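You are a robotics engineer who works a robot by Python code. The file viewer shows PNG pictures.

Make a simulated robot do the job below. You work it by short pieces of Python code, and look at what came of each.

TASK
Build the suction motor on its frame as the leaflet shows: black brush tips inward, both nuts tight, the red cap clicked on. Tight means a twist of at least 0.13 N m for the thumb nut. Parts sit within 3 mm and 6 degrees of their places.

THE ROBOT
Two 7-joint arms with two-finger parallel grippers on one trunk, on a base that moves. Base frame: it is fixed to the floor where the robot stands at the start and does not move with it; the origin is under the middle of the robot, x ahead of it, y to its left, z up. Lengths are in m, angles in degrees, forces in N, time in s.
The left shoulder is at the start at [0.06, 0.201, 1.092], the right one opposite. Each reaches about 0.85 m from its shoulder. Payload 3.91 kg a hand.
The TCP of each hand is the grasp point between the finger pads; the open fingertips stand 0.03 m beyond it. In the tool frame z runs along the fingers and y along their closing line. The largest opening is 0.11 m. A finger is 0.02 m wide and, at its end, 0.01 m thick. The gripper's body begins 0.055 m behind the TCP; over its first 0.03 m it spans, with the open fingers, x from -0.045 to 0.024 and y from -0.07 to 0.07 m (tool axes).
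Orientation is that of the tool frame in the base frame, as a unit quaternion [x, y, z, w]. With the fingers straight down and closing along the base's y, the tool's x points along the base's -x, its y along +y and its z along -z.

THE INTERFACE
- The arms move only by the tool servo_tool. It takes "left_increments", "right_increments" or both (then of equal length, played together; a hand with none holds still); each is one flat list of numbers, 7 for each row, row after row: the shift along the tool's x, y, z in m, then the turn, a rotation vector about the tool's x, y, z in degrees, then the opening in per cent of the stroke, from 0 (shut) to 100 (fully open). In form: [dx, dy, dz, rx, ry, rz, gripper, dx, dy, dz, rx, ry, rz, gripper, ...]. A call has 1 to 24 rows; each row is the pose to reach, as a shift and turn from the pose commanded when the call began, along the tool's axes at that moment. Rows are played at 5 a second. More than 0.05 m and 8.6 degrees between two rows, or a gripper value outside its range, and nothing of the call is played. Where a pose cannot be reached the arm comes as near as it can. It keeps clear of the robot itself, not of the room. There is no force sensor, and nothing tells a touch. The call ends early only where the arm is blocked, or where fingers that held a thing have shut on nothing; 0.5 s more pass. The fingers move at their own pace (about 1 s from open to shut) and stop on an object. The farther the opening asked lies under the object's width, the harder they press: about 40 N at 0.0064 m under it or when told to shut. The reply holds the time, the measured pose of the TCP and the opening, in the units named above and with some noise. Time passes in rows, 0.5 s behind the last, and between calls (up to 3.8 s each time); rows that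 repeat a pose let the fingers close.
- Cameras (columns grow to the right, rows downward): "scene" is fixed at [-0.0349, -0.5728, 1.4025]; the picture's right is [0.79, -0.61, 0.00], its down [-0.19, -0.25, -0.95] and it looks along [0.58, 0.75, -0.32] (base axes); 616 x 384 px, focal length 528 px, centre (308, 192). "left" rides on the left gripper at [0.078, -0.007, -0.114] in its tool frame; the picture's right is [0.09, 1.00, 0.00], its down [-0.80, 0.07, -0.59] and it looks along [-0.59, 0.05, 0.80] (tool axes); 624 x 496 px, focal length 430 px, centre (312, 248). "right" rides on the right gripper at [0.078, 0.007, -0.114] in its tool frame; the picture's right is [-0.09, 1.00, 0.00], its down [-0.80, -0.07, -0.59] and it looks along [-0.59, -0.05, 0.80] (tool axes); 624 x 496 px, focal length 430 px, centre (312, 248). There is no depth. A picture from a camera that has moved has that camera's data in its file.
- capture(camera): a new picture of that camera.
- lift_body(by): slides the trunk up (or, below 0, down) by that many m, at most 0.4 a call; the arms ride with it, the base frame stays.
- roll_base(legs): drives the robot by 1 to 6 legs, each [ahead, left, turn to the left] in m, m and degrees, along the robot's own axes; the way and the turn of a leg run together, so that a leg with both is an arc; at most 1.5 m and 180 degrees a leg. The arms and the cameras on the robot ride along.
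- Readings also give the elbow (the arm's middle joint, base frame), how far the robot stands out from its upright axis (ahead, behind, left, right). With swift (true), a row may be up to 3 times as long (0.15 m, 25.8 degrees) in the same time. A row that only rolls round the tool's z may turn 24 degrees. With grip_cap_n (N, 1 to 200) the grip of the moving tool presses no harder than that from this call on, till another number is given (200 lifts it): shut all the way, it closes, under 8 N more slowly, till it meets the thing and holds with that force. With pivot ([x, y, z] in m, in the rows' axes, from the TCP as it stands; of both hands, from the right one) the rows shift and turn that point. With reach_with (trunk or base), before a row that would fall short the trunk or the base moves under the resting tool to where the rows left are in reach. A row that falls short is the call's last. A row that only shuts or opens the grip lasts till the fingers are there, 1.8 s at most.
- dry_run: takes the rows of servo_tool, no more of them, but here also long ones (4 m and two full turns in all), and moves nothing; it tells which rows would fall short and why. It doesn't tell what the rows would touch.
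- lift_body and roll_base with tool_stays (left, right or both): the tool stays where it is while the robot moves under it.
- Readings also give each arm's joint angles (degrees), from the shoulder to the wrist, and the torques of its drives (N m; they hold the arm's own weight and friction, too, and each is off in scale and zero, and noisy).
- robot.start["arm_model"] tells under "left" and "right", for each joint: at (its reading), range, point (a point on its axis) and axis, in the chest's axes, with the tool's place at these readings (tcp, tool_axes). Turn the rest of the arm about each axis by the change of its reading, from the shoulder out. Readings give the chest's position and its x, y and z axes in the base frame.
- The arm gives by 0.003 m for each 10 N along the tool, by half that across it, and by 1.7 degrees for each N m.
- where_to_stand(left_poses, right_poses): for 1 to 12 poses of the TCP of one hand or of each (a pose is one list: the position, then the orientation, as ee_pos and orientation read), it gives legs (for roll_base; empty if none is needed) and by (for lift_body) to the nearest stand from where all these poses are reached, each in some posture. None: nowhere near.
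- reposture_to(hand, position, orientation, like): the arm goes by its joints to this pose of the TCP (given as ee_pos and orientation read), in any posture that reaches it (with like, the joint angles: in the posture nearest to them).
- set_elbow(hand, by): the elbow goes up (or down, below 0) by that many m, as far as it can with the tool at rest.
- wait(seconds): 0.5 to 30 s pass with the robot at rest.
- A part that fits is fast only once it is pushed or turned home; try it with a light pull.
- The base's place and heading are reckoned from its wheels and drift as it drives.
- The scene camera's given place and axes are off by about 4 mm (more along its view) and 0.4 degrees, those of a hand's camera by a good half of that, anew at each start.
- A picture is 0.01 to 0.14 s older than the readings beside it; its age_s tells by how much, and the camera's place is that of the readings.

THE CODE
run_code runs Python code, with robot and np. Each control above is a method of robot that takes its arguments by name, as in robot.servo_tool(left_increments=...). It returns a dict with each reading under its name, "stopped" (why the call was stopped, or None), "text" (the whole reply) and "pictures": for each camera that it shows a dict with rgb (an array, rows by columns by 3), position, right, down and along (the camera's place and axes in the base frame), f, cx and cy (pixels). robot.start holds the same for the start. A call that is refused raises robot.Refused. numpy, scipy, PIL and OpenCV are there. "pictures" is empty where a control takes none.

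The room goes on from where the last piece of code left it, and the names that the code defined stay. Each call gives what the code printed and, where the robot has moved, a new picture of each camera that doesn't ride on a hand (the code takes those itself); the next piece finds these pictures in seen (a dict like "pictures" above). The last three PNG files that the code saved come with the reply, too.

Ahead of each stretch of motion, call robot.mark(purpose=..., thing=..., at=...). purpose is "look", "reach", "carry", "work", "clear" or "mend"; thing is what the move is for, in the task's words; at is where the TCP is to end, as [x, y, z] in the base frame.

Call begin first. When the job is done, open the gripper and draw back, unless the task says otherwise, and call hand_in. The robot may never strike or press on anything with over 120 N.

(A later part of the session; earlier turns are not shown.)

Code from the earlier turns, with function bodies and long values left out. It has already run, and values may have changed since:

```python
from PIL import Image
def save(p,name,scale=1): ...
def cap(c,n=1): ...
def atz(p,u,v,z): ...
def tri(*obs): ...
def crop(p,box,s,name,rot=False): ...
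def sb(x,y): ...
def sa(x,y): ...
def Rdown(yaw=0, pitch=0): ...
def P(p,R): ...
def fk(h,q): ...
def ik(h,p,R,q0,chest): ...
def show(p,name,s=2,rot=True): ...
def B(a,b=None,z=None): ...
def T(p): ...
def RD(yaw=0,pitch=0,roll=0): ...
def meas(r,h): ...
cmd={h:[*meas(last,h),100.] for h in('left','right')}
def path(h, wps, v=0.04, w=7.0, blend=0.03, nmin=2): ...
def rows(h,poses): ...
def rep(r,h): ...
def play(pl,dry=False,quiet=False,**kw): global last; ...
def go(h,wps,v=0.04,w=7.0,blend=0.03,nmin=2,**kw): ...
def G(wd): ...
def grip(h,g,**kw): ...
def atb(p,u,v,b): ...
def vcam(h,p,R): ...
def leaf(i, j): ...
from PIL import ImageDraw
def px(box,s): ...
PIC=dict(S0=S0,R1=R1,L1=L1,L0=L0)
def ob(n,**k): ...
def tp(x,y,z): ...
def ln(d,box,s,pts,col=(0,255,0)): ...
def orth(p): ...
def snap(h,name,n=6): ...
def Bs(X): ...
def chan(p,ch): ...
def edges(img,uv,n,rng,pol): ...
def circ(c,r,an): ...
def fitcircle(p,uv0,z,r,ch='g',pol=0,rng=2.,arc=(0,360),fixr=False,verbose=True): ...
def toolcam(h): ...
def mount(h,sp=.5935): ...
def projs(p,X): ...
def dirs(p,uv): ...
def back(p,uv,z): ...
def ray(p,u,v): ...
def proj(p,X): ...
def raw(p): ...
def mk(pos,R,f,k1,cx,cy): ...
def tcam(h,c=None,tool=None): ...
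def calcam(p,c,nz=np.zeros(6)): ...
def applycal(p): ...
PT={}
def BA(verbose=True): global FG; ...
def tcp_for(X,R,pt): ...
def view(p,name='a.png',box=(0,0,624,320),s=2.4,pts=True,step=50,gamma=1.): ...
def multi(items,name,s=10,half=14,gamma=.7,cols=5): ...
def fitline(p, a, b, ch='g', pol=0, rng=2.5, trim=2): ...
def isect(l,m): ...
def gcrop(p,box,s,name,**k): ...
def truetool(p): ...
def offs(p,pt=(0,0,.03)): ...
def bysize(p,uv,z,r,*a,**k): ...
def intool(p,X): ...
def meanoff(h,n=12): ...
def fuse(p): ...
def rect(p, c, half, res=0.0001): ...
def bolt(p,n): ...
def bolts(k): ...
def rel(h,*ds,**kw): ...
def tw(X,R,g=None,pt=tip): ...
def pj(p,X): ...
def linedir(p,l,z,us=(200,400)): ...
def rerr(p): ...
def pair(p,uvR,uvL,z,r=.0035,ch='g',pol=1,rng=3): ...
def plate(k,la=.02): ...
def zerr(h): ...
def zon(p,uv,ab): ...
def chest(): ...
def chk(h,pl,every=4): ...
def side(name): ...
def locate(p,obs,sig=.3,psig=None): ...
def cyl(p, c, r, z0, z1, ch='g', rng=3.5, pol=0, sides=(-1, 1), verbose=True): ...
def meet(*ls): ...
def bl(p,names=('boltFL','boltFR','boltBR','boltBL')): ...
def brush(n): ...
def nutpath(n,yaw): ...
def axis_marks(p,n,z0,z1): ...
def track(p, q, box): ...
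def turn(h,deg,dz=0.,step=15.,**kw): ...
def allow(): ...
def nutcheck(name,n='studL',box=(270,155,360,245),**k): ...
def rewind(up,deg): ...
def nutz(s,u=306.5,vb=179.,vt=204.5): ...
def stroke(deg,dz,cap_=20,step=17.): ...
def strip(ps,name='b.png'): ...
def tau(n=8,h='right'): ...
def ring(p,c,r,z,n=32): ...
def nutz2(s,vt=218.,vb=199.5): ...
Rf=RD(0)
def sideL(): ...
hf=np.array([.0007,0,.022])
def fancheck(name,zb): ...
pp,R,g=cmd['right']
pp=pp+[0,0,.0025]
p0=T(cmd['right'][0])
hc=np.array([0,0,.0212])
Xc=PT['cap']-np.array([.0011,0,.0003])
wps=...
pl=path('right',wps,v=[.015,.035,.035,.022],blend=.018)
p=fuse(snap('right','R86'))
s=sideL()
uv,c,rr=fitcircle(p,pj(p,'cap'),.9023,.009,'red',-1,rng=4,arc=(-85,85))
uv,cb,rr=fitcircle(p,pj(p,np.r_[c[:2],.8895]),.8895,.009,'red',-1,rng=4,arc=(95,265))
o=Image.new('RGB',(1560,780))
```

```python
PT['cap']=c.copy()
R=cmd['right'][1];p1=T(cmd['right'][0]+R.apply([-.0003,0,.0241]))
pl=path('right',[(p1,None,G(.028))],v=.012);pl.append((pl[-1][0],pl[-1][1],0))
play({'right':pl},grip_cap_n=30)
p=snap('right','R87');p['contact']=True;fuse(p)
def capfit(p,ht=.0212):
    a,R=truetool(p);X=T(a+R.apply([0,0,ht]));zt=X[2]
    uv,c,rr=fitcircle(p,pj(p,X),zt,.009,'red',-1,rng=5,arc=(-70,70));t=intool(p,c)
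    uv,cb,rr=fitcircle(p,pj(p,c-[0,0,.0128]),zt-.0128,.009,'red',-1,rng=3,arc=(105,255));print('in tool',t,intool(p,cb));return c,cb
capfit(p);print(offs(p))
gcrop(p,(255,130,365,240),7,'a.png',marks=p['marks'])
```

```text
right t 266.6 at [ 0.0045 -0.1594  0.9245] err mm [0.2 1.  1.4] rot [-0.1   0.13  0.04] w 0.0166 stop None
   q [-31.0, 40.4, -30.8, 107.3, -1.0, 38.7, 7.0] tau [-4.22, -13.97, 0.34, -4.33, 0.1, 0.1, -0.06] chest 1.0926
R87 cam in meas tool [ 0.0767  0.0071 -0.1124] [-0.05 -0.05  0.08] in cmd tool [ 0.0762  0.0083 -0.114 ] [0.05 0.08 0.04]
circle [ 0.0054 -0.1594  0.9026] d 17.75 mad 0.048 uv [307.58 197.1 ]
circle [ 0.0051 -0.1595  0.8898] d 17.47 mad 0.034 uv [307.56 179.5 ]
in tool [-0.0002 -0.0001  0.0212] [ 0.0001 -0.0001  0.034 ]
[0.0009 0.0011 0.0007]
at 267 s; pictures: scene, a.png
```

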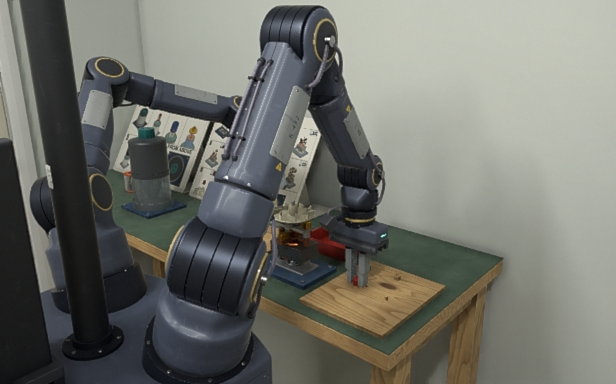

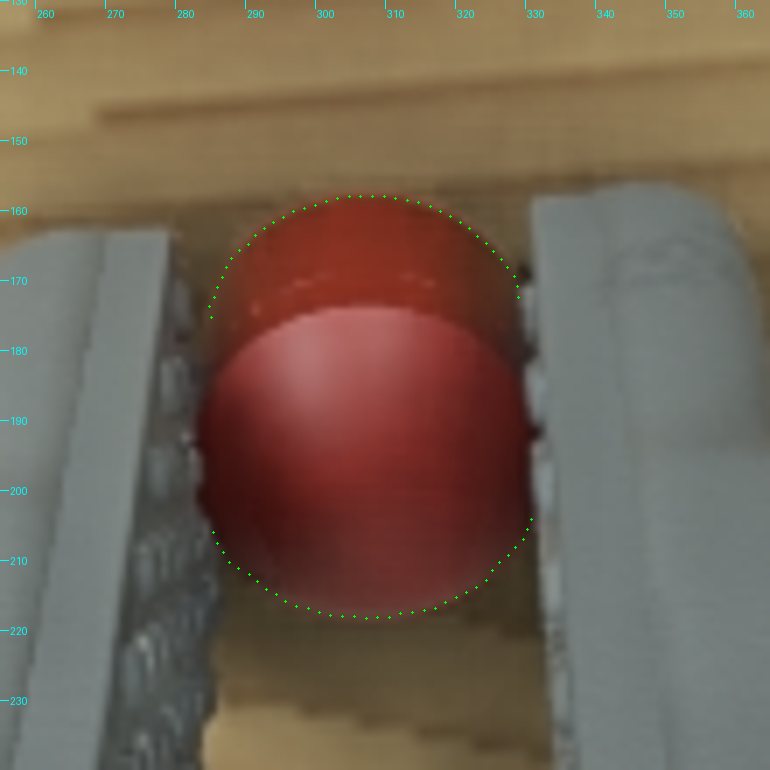

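```python
p0=T(cmd['right'][0]);X=np.array([-.0168,-.0074,1.0785])
robot.mark(purpose='carry',thing='red cap',at=B(np.r_[X[:2],1.0655]).tolist())
wps=[(p0+[0,0,.035],None,None),([0.002,-.155,1.05],None,None),([-.005,-.11,1.095],None,None),(X+[0,0,.022],None,None),(X,None,None)]
pl=path('right',wps,v=[.016,.035,.035,.032,.008],blend=.025)
print([(T(a)[1].round(3),(T(a)[2]-.0345).round(3)) for a,_,_ in pl])
play({'right':pl})
def capcheck(name,zb=None):
    p=snap('right',name);p['contact']=True;fuse(p);s=sideL();PIC['S'+name[1:]]=s;s['marks']=[]
    print('side shift',track(PIC['S86'],s,(250,140,335,185)),'fan shift',track(PIC['S86'],s,(240,185,360,215)))
    cyl(s,PT['shaft'],.009,1.022,1.029,ch='yel',rng=3)
    if zb: cyl(s,PT['shaft'],.009,zb+.0008,zb+.003,ch='red',rng=3.5,pol=-1)
    capfit(p);print('offs',offs(p))
    o=Image.new('RGB',(1560,780));o.paste(gcrop(s,(255,195,345,283),8.86,None,marks=s['marks']),(0,0));o.paste(gcrop(p,(255,118,365,230),6.9,None),(800,0));o.save('a.png')
    return p,s
p,s=capcheck('R88',1.044)
cyl(s,PT['shaft'],.004,1.034,1.039,rng=2.5)
fitcircle(p,pj(p,np.r_[PT['shaft'][:2],1.0105]),1.0105,.045,'g',0,rng=4,arc=(70,290))
view(p,'b.png',pts=False)
```

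```text
[(np.float64(-0.16), np.float64(0.896)), (np.float64(-0.16), np.float64(0.913)), (np.float64(-0.16), np.float64(0.936)), (np.float64(-0.158), np.float64(0.966)), (np.float64(-0.155), np.float64(1.0)), (np.float64(-0.142), np.float64(1.028)), (np.float64(-0.118), np.float64(1.051)), (np.float64(-0.09), np.float64(1.061)), (np.float64(-0.059), np.float64(1.063)), (np.float64(-0.029), np.float64(1.065)), (np.float64(-0.013), np.float64(1.063)), (np.float64(-0.007), np.float64(1.056)), (np.float64(-0.007), np.float64(1.048)), (np.float64(-0.007), np.float64(1.044))]
right t 269.8 at [-0.0155 -0.0079  1.0785] err mm [ 1.3 -0.5  0. ] rot [-0.1   0.13  0.04] w 0.0166 stop None
   q [-55.8, 35.1, -30.8, 91.6, -0.5, 67.1, 28.6] tau [-3.87, -12.77, -0.06, -6.07, 0.03, 0.12, -0.02] chest 1.092
R88 cam in meas tool [ 0.0767  0.0093 -0.1146] [-0.03 -0.08  0.07] in cmd tool [ 0.0752  0.009  -0.1148] [0.07 0.05 0.03]
side shift [0.23 0.1 ] fan shift [ 0.29 -0.  ]
cyl z 1.026 shift mm [ 0.82 -0.3 ] d 18.35
cyl z 1.046 shift mm [-0.26  0.09] d 19.11
circle [-0.0145 -0.0068  1.0577] d 17.47 mad 0.042 uv [307.35 197.25]
circle [-0.0152 -0.0067  1.0449] d 17.04 mad 0.038 uv [307.63 178.88]
in tool [-0.0003 -0.0001  0.0212] [ 0.0004 -0.0001  0.034 ]
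offs [0.002  0.0007 0.0004]
cyl z 1.036 shift mm [ 1.   -0.36] d 7.27
circle [-0.0144 -0.0063  1.0105] d 89.94 mad 0.042 uv [309.45 144.45]
at 270 s; pictures: scene, a.png, b.png
```

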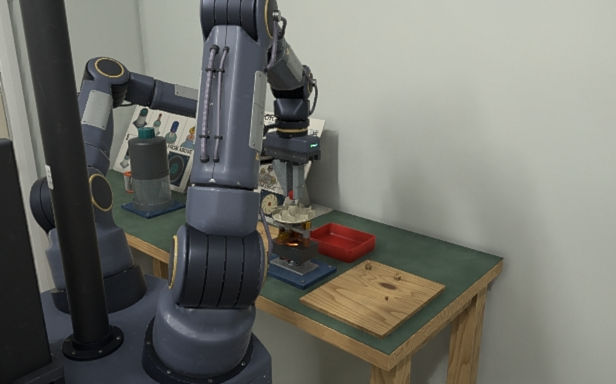

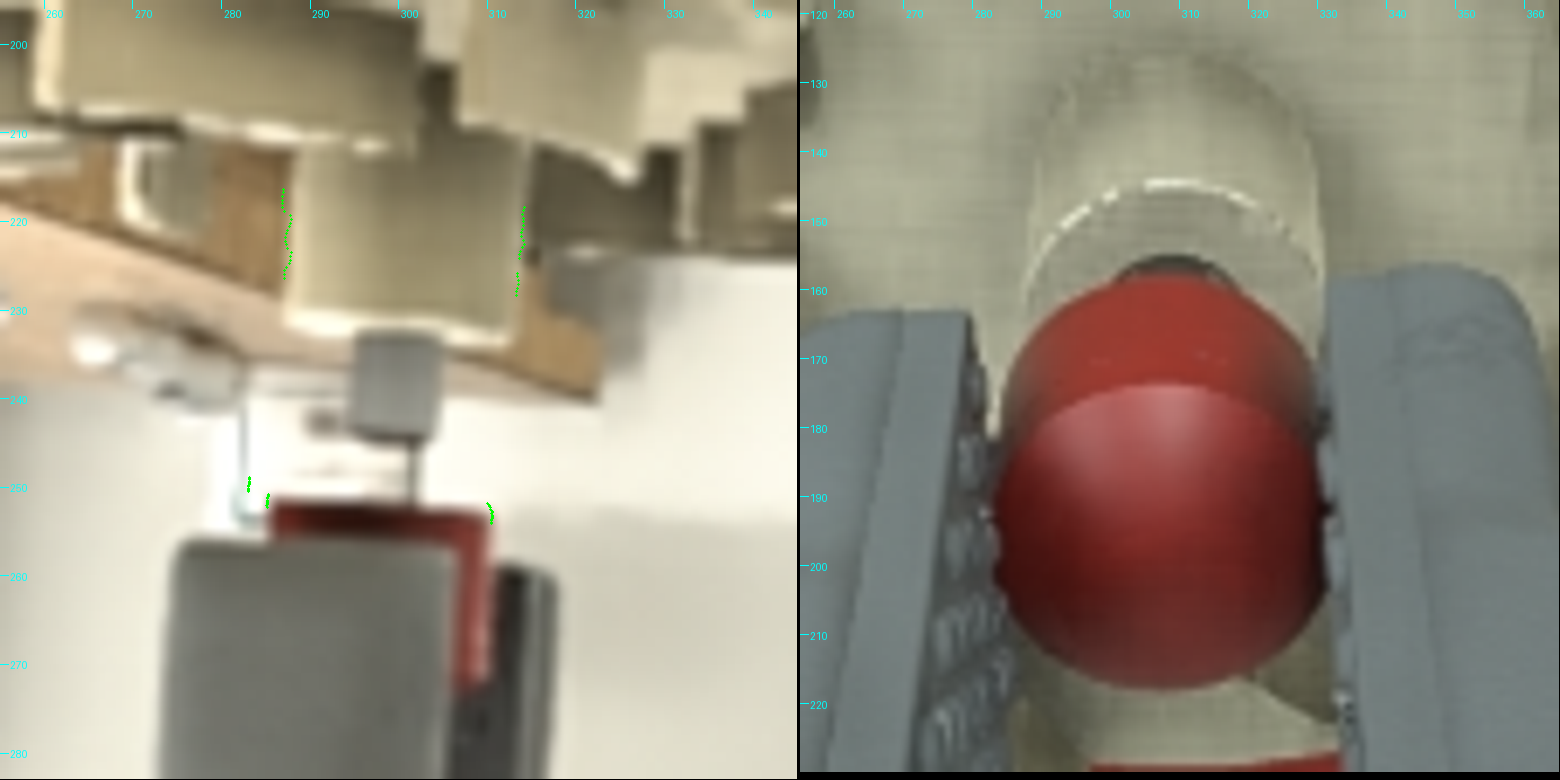

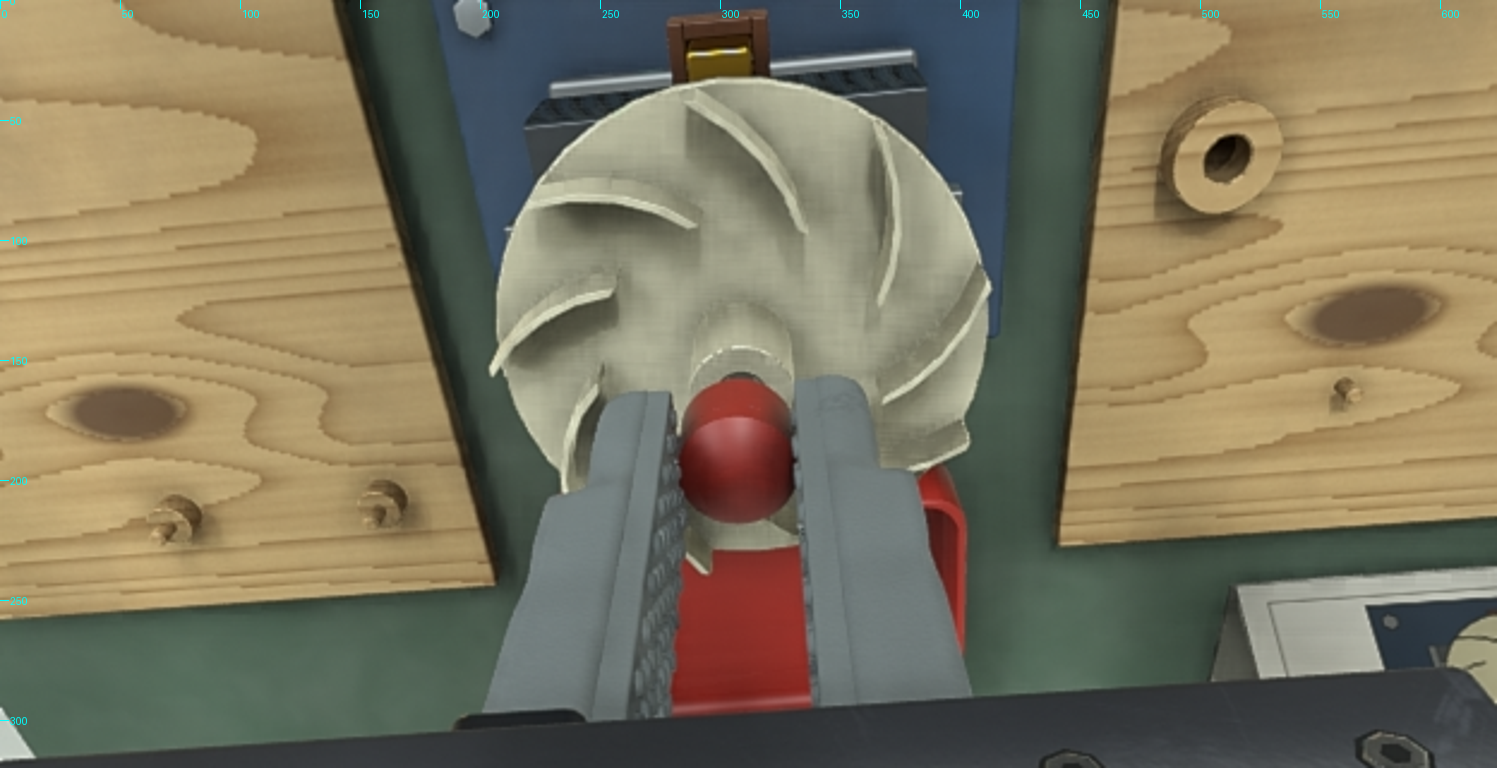

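```python
rel('right',[.0003,.0003,-.004],[.0003,.0003,-.0135],v=.004)
p,s=capcheck('R89')
```

```text
right t 271.2 at [-0.016  -0.0072  1.0668] err mm [ 0.5 -0.1  1.8] rot [0.   0.   0.04] w 0.0166 stop None
   q [-55.3, 35.9, -30.5, 92.8, -0.3, 64.9, 28.4] tau [-2.75, -10.61, 0.26, -4.75, 0.11, 0.01, -0.03] chest 1.0921
R89 cam in meas tool [ 0.0777  0.0091 -0.1127] [0.02 0.04 0.04] in cmd tool [ 0.0772  0.009  -0.1145] [0.02 0.04 0.01]
side shift [ 0.51 -0.1 ] fan shift [ 0.19 -0.  ]
cyl z 1.026 shift mm [ 0.75 -0.27] d 18.35
circle [-0.0153 -0.0061  1.0449] d 17.17 mad 0.058 uv [307.69 197.94]
circle [-0.0158 -0.0061  1.0321] d 17.62 mad 0.036 uv [307.75 179.86]
in tool [-0.0006 -0.      0.0212] [-0.0001 -0.0001  0.034 ]
offs [0.0007 0.001  0.0011]
at 271 s; pictures: scene, a.png
```

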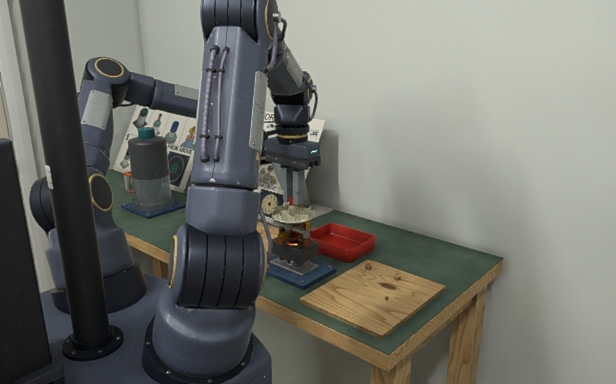

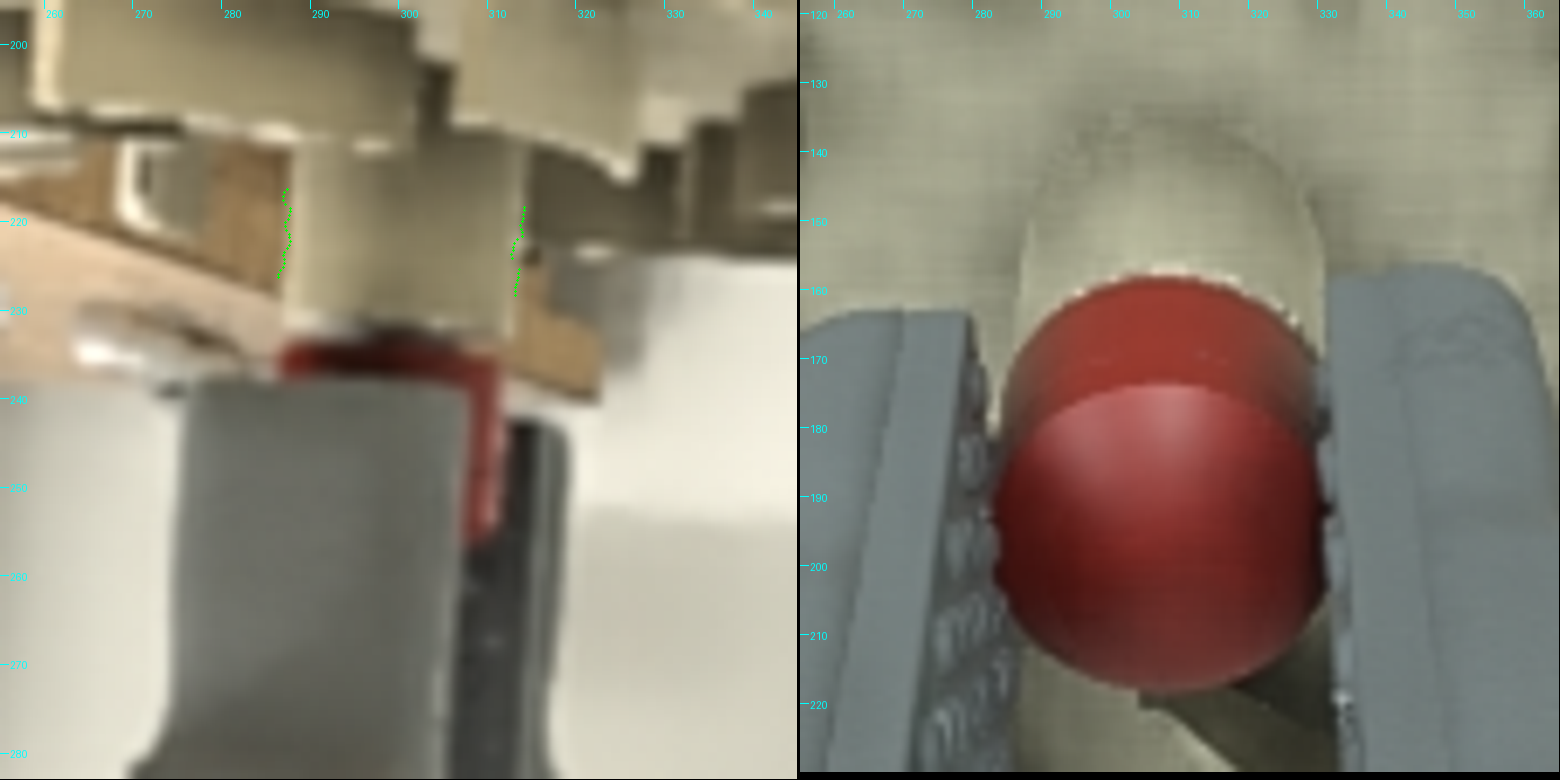

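```python
robot.mark(purpose='work',thing='red cap',at=(cmd['right'][0]+[0,0,-.0005]).tolist())
pl=[tuple(cmd['right'])]+path('right',[(T(cmd['right'][0])+[0,0,-.007],None,None)],v=.002)
play({'right':pl},grip_cap_n=50)
p,s=capcheck('R90')
```

```text
right t 272.4 at [-0.0151 -0.0062  1.0662] err mm [1.4 0.9 8.2] rot [ 0.21 -0.25  0.15] w 0.0166 stop None
   q [-55.2, 36.0, -30.4, 93.0, -0.3, 64.4, 28.4] tau [-1.26, -4.73, 0.5, -0.78, 0.16, -0.18, -0.03] chest 1.0931
R90 cam in meas tool [ 0.0778  0.0076 -0.1137] [ 0.32 -0.06  0.1 ] in cmd tool [ 0.0769  0.0079 -0.1216] [ 0.11 -0.31 -0.05]
side shift [0.75 0.06] fan shift [0.03 0.  ]
cyl z 1.026 shift mm [ 0.85 -0.31] d 18.42
circle [-0.0141 -0.0062  1.0449] d 17.10 mad 0.073 uv [307.77 198.11]
circle [-0.0147 -0.0063  1.0321] d 17.67 mad 0.029 uv [307.61 179.88]
in tool [-0.0006 -0.      0.0212] [-0.0001 -0.0001  0.034 ]
offs [0.0018 0.0009 0.0081]
at 272 s; pictures: scene, a.png
```

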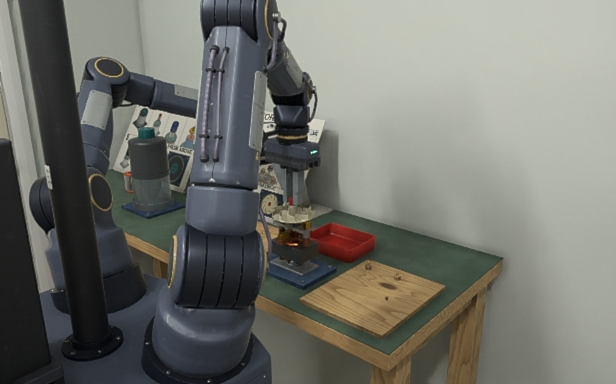

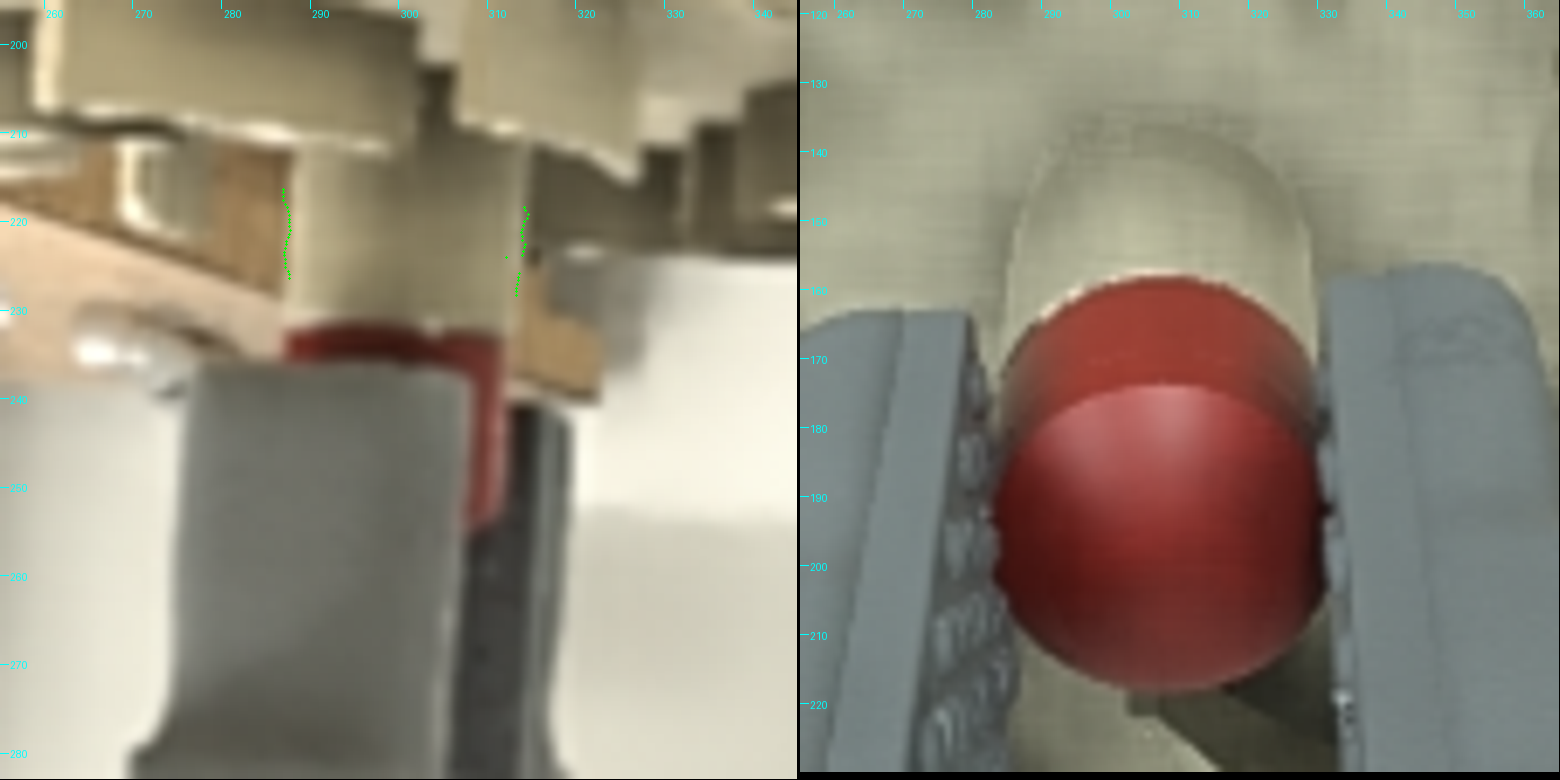

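```python
rel('right',[0,0,.0098],v=.003)
p,s=capcheck('R91')
o=Image.new('RGB',(1560,1020))
for i,k in enumerate(['S90','S91']): o.paste(gcrop(PIC[k],(235,95,365,265),6,None),(780*i,0))
o.save('b.png')
for n,b in dict(plate=(250,140,300,182),comm=(301,112,322,142),bearing=(302,172,322,185),fan=(240,188,360,215),capf=(285,228,320,258)).items(): print(n,track(PIC['S90'],s,b))
```

```text
right t 273.7 at [-0.0161 -0.0066  1.0666] err mm [ 0.4  0.5 -1.2] rot [-0.1   0.13  0.04] w 0.0166 stop None
   q [-55.2, 35.8, -30.4, 92.8, -0.4, 65.1, 28.5] tau [-4.36, -14.15, -0.01, -6.67, -0.03, 0.11, 0.01] chest 1.0916
R91 cam in meas tool [ 0.0757  0.0073 -0.1148] [ 0.04 -0.15  0.05] in cmd tool [ 0.0751  0.0079 -0.1138] [ 0.15 -0.02  0.01]
side shift [ 0.17 -0.22] fan shift [-0.4 -0. ]
cyl z 1.026 shift mm [ 0.25 -0.09] d 18.66
circle [-0.0145 -0.0065  1.0459] d 17.72 mad 0.042 uv [307.79 197.18]
circle [-0.0149 -0.0066  1.0331] d 17.53 mad 0.034 uv [307.64 179.48]
in tool [-0.0003  0.      0.0212] [ 0.0001 -0.0001  0.034 ]
offs [ 0.0017  0.0006 -0.0007]
plate [-0.61 -0.31]
comm [-0.62 -0.13]
bearing [-0.34 -0.11]
fan [-0.71 -0.11]
capf [-0.32  0.61]
at 274 s; pictures: scene, a.png, b.png
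```

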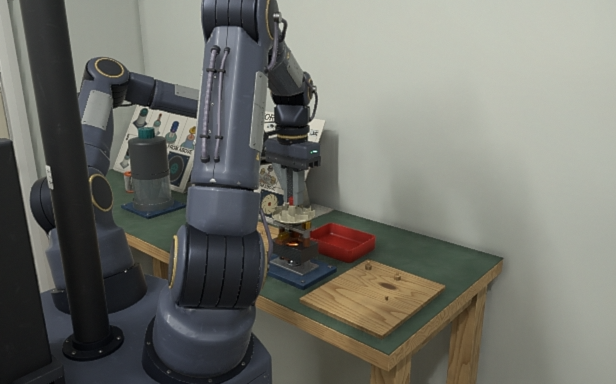

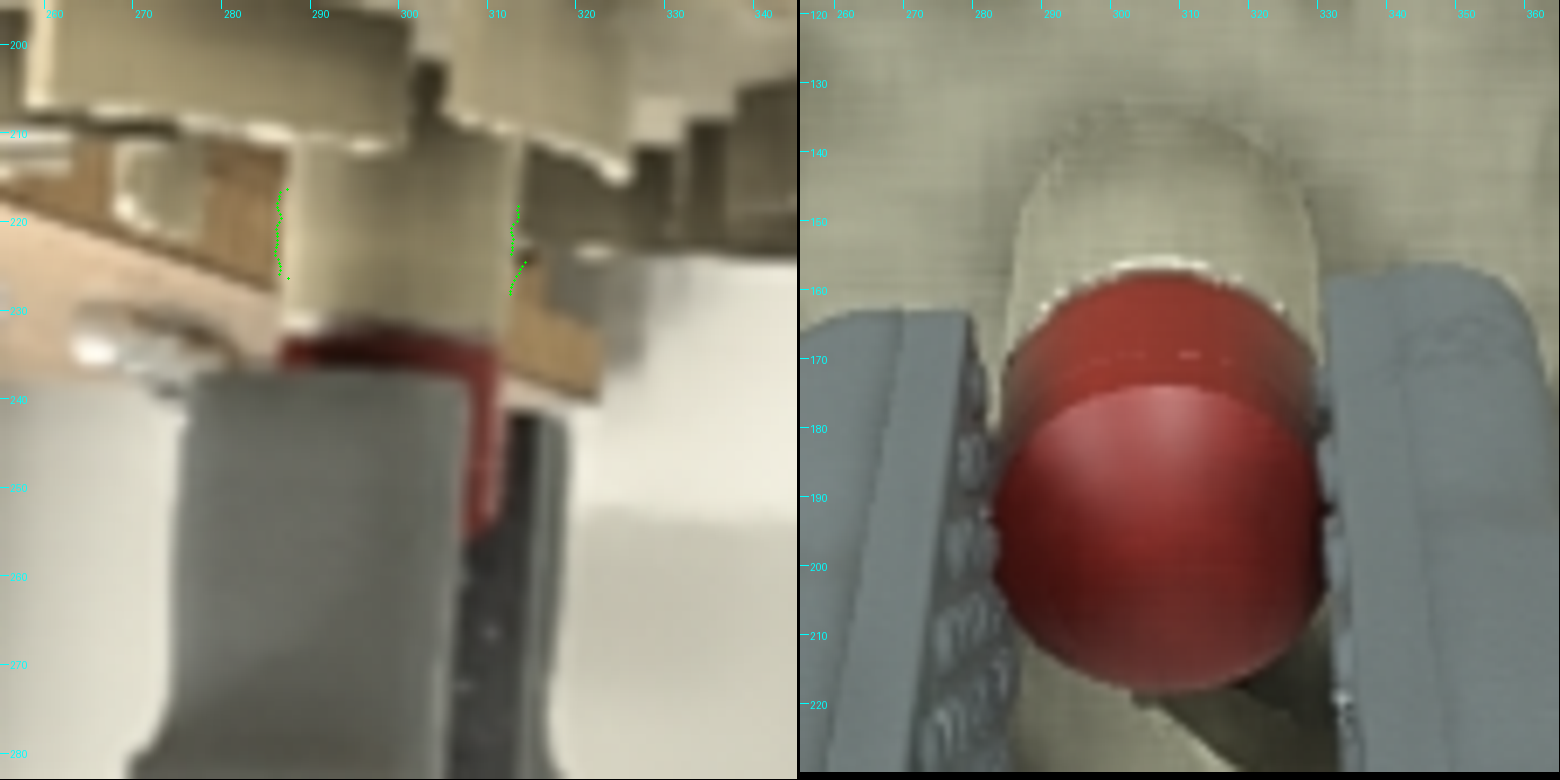

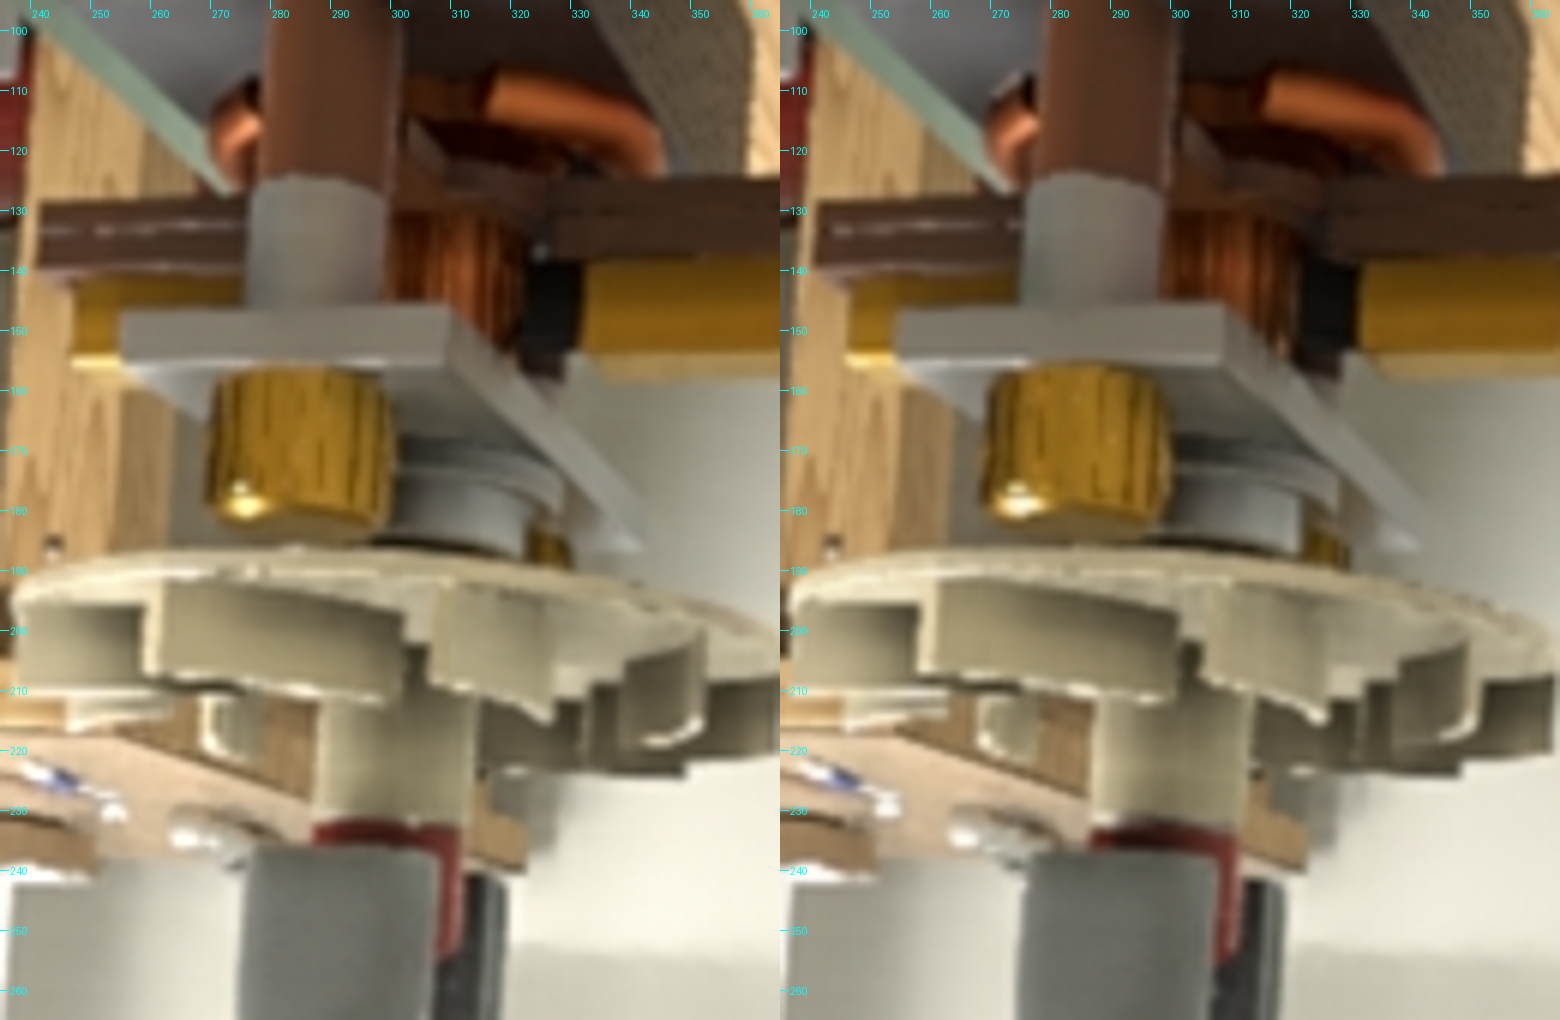

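```python
rel('right',[0,0,.0016],v=.003)
p,s=capcheck('R92')
o=Image.new('RGB',(1560,1020))
for i,k in enumerate(['S91','S92']): o.paste(gcrop(PIC[k],(235,95,365,265),6,None),(780*i,0))
o.save('b.png')
for n,b in dict(plate=(250,140,300,182),comm=(301,112,322,142),bearing=(302,172,322,185),fan=(240,188,360,215),capf=(285,228,320,258)).items(): print(n,track(PIC['S91'],s,b))
```

```text
right t 274.4 at [-0.0156 -0.0078  1.0685] err mm [ 0.9 -0.7 -0.9] rot [-0.1   0.13  0.04] w 0.0166 stop None
   q [-55.3, 35.8, -30.4, 92.7, -0.4, 65.3, 28.6] tau [-3.9, -14.28, 0.14, -6.82, 0.05, 0.11, -0.04] chest 1.0918
R92 cam in meas tool [ 0.0765  0.0085 -0.1128] [-0.06 -0.1   0.12] in cmd tool [ 0.0754  0.0079 -0.1121] [0.04 0.03 0.09]
side shift [ 0.32 -0.53] fan shift [-0.85  2.25]
cyl z 1.026 shift mm [ 0.33 -0.12] d 18.00
circle [-0.0142 -0.0071  1.0468] d 17.23 mad 0.046 uv [307.68 197.9 ]
circle [-0.0149 -0.0072  1.034 ] d 17.47 mad 0.039 uv [307.55 179.41]
in tool [-0.0006 -0.0001  0.0212] [ 0.0001 -0.0001  0.034 ]
offs [ 0.0017  0.     -0.0014]
plate [ 0.15 -0.23]
comm [0.23 0.01]
bearing [-0.52  2.02]
fan [-0.32  2.34]
capf [0.02 2.56]
at 274 s; pictures: scene, a.png, b.png
```

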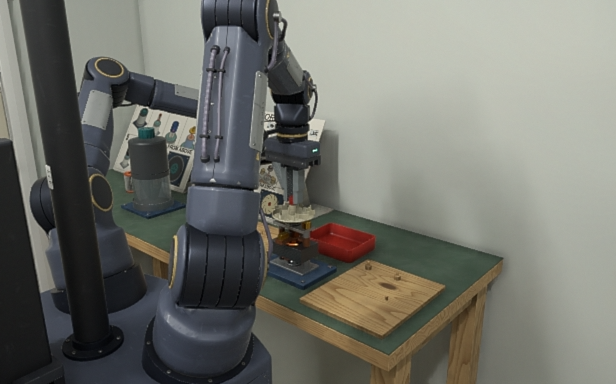

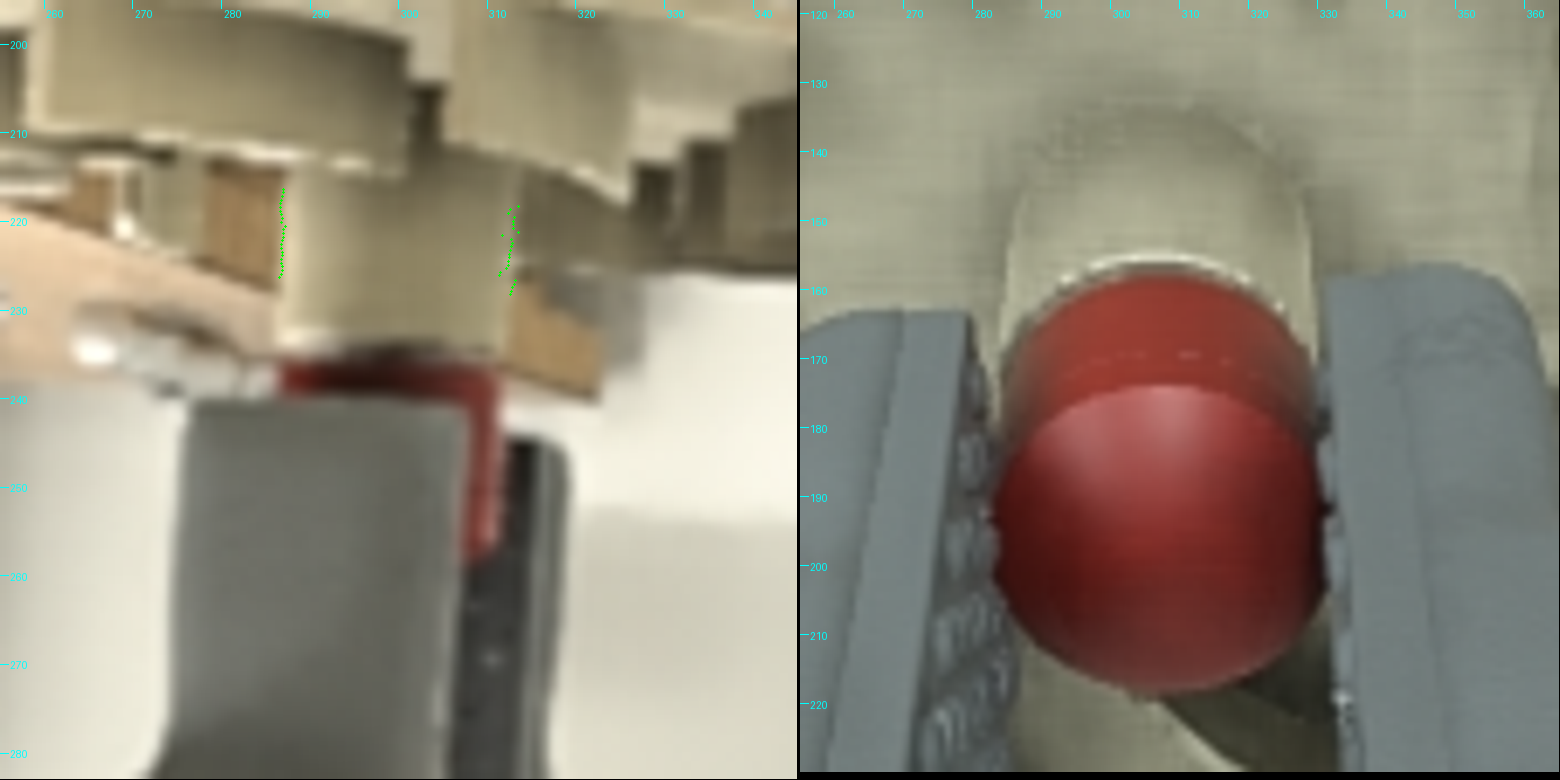

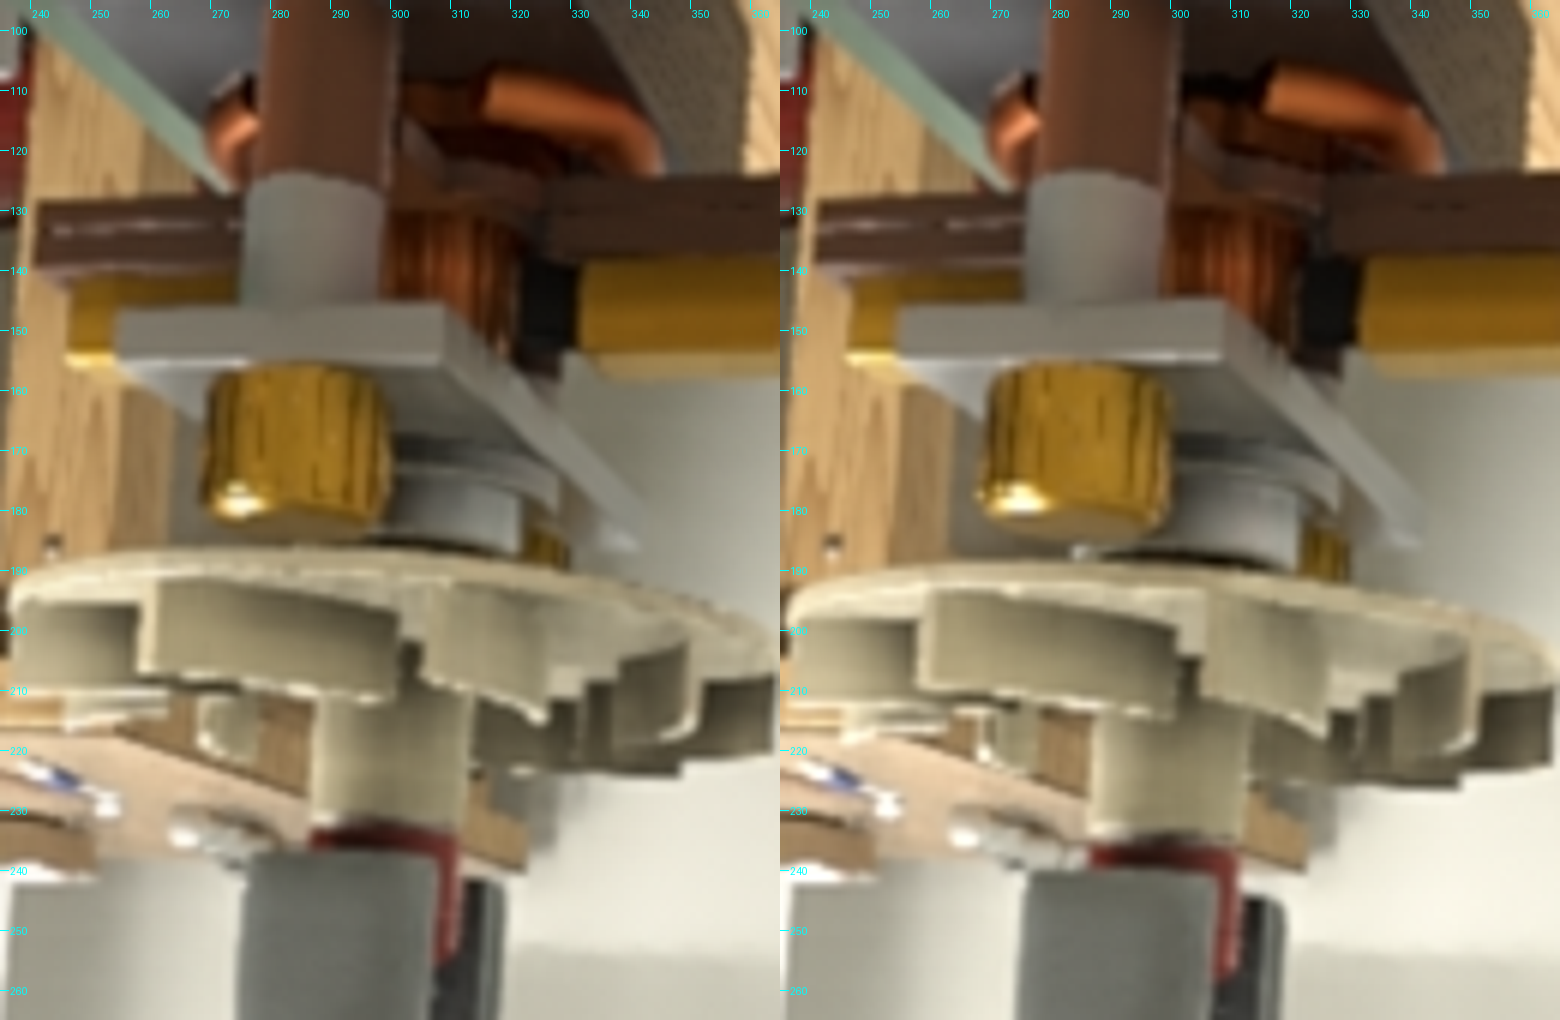

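```python
o=Image.new('RGB',(1500,640))
for i,k in enumerate(['S88','S89','S90','S91','S92']):
    im=Image.fromarray(PIC[k]['rgb'][216:280,284:314]).resize((300,640),Image.NEAREST);ImageDraw.Draw(im).text((5,5),k,fill=(0,0,255));o.paste(im,(300*i,0))
    print(k,'u=290');print(PIC[k]['rgb'][227:238,289:292].mean(1).T.round().astype(int))
    print(k,'u=308');print(PIC[k]['rgb'][228:239,307:310].mean(1).T.round().astype(int))
o.save('a.png')
s=PIC['S90']
for z in(1.030,1.031,1.032,1.033): print(z,pj(s,[-.0147+.003,-.0075+.0085,z]),pj(s,[-.0147,-.0075,z]))
```

```text
S88 u=290
[[211 209 219 253 255 249 215 202 188 184 212]
 [196 195 207 247 254 240 197 182 170 170 202]
 [158 158 174 221 235 218 171 154 145 149 183]]
S88 u=308
[[157 154 155 176 228 238 173 134 171 194 194]
 [147 144 146 167 218 226 158 117 154 178 178]
 [113 111 113 136 189 198 130  90 128 152 154]]
S89 u=290
[[182 181 184 199 198 169 120  81  71  75  89]
 [170 169 172 188 187 154  95  42  26  36  64]
 [135 135 141 162 165 136  81  33  19  28  56]]
S89 u=308
[[144 142 145 145 130 134 138 113 100 103 106]
 [135 133 135 135 118 115 110  73  50  51  58]
 [104 102 106 109  95  94  89  55  39  43  50]]
S90 u=290
[[186 183 189 202 166 114  95  92  94 105 102]
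 [173 171 177 186 141  73  41  39  57  87  97]
 [138 137 145 159 122  60  31  31  47  76  84]]
S90 u=308
[[144 142 145 139 108  91  97 100 101 109 121]
 [135 134 135 126  85  54  50  50  54  69  87]
 [104 103 107 100  67  42  41  42  46  60  78]]
S91 u=290
[[179 178 176 187 191 150  89  56  59  74  90]
 [167 165 165 176 179 133  64  25  30  56  83]
 [133 132 135 151 159 119  53  18  23  48  74]]
S91 u=308
[[145 145 147 141 126 116 102  99 101 102 108]
 [136 136 137 131 111  92  64  51  50  55  68]
 [105 106 109 106  93  79  55  44  43  48  60]]
S92 u=290
[[183 182 182 180 189 212 200 174 127  85  73]
 [170 170 170 168 178 201 189 160 105  50  29]
 [136 135 135 135 146 174 166 142  91  41  22]]
S92 u=308
[[157 156 157 158 158 153 133 136 114 106 110]
 [147 147 147 148 149 143 120 118  83  60  56]
 [114 113 113 114 116 114  97 100  69  50  47]]
1.03 [299.8081 227.4186] [299.8192 228.7896]
1.031 [299.7012 228.8918] [299.7155 230.2187]
1.032 [299.5942 230.3656] [299.6117 231.6484]
1.033 [299.4871 231.8401] [299.5079 233.0787]
at 274 s; pictures: a.png
```

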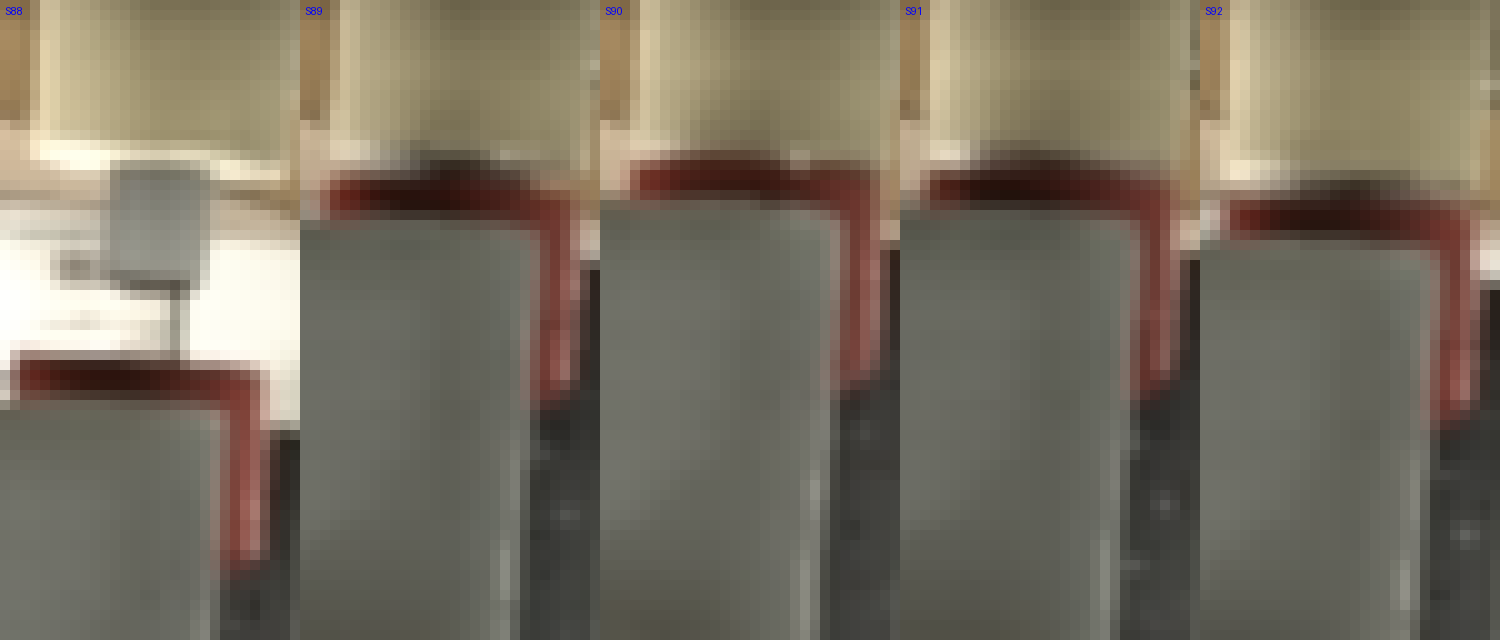

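```python
p0=T(cmd['right'][0])
go('right',[(np.r_[p0[:2],1.0532],None,None)],v=.003)
p,s=capcheck('R93')
o=Image.new('RGB',(1500,640))
for i,k in enumerate(['S89','S90','S91','S92','S93']):
    im=Image.fromarray(PIC[k]['rgb'][216:280,284:314]).resize((300,640),Image.NEAREST);ImageDraw.Draw(im).text((5,5),k,fill=(0,0,255));o.paste(im,(300*i,0))
o.save('b.png')
k='S93';print(PIC[k]['rgb'][227:238,289:292].mean(1).T.round().astype(int));print(PIC[k]['rgb'][228:239,307:310].mean(1).T.round().astype(int))
for n,b in dict(plate=(250,140,300,182),comm=(301,112,322,142),bearing=(302,172,322,185),fan=(240,188,360,215),capf=(285,228,320,258)).items(): print(n,track(PIC['S90'],s,b))
```

```text
right t 276.2 at [-0.0153 -0.0071  1.0626] err mm [1.2 0.  9.4] rot [ 0.19 -0.36  0.04] w 0.017 stop None
   q [-54.9, 36.3, -30.2, 93.2, -0.4, 63.8, 28.4] tau [-0.75, -3.9, 0.39, -0.45, 0.19, -0.13, -0.07] chest 1.0912
R93 cam in meas tool [ 0.0765  0.0092 -0.113 ] [ 0.11 -0.06  0.09] in cmd tool [ 0.0761  0.0088 -0.1219] [-0.08 -0.43  0.06]
side shift [0.74 0.07] fan shift [ 0.37 -0.15]
cyl z 1.026 shift mm [ 1.05 -0.38] d 18.14
circle [-0.0124 -0.0063  1.041 ] d 18.01 mad 0.043 uv [307.6  201.48]
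circle [-0.0129 -0.0063  1.0282] d 18.08 mad 0.035 uv [307.53 183.1 ]
in tool [-0.002  -0.0002  0.0212] [-0.0014 -0.0003  0.034 ]
offs [0.0022 0.0011 0.009 ]
[[158 152 150 171 182 126  88  90  92  94  96]
 [147 141 139 161 174 121  86  90  93  94  97]
 [116 112 112 137 154 106  74  79  82  85  87]]
[[133 132 133 128 102 112 121 122 123 123 123]
 [124 124 124 117  89 101 113 116 118 118 118]
 [ 96  96  97  93  71  88 102 106 108 108 108]]
plate [-0.06  0.02]
comm [0.22 0.03]
bearing [0.18 0.02]
fan [0.18 0.04]
capf [ 1.77 -2.62]
at 276 s; pictures: scene, a.png, b.png
```

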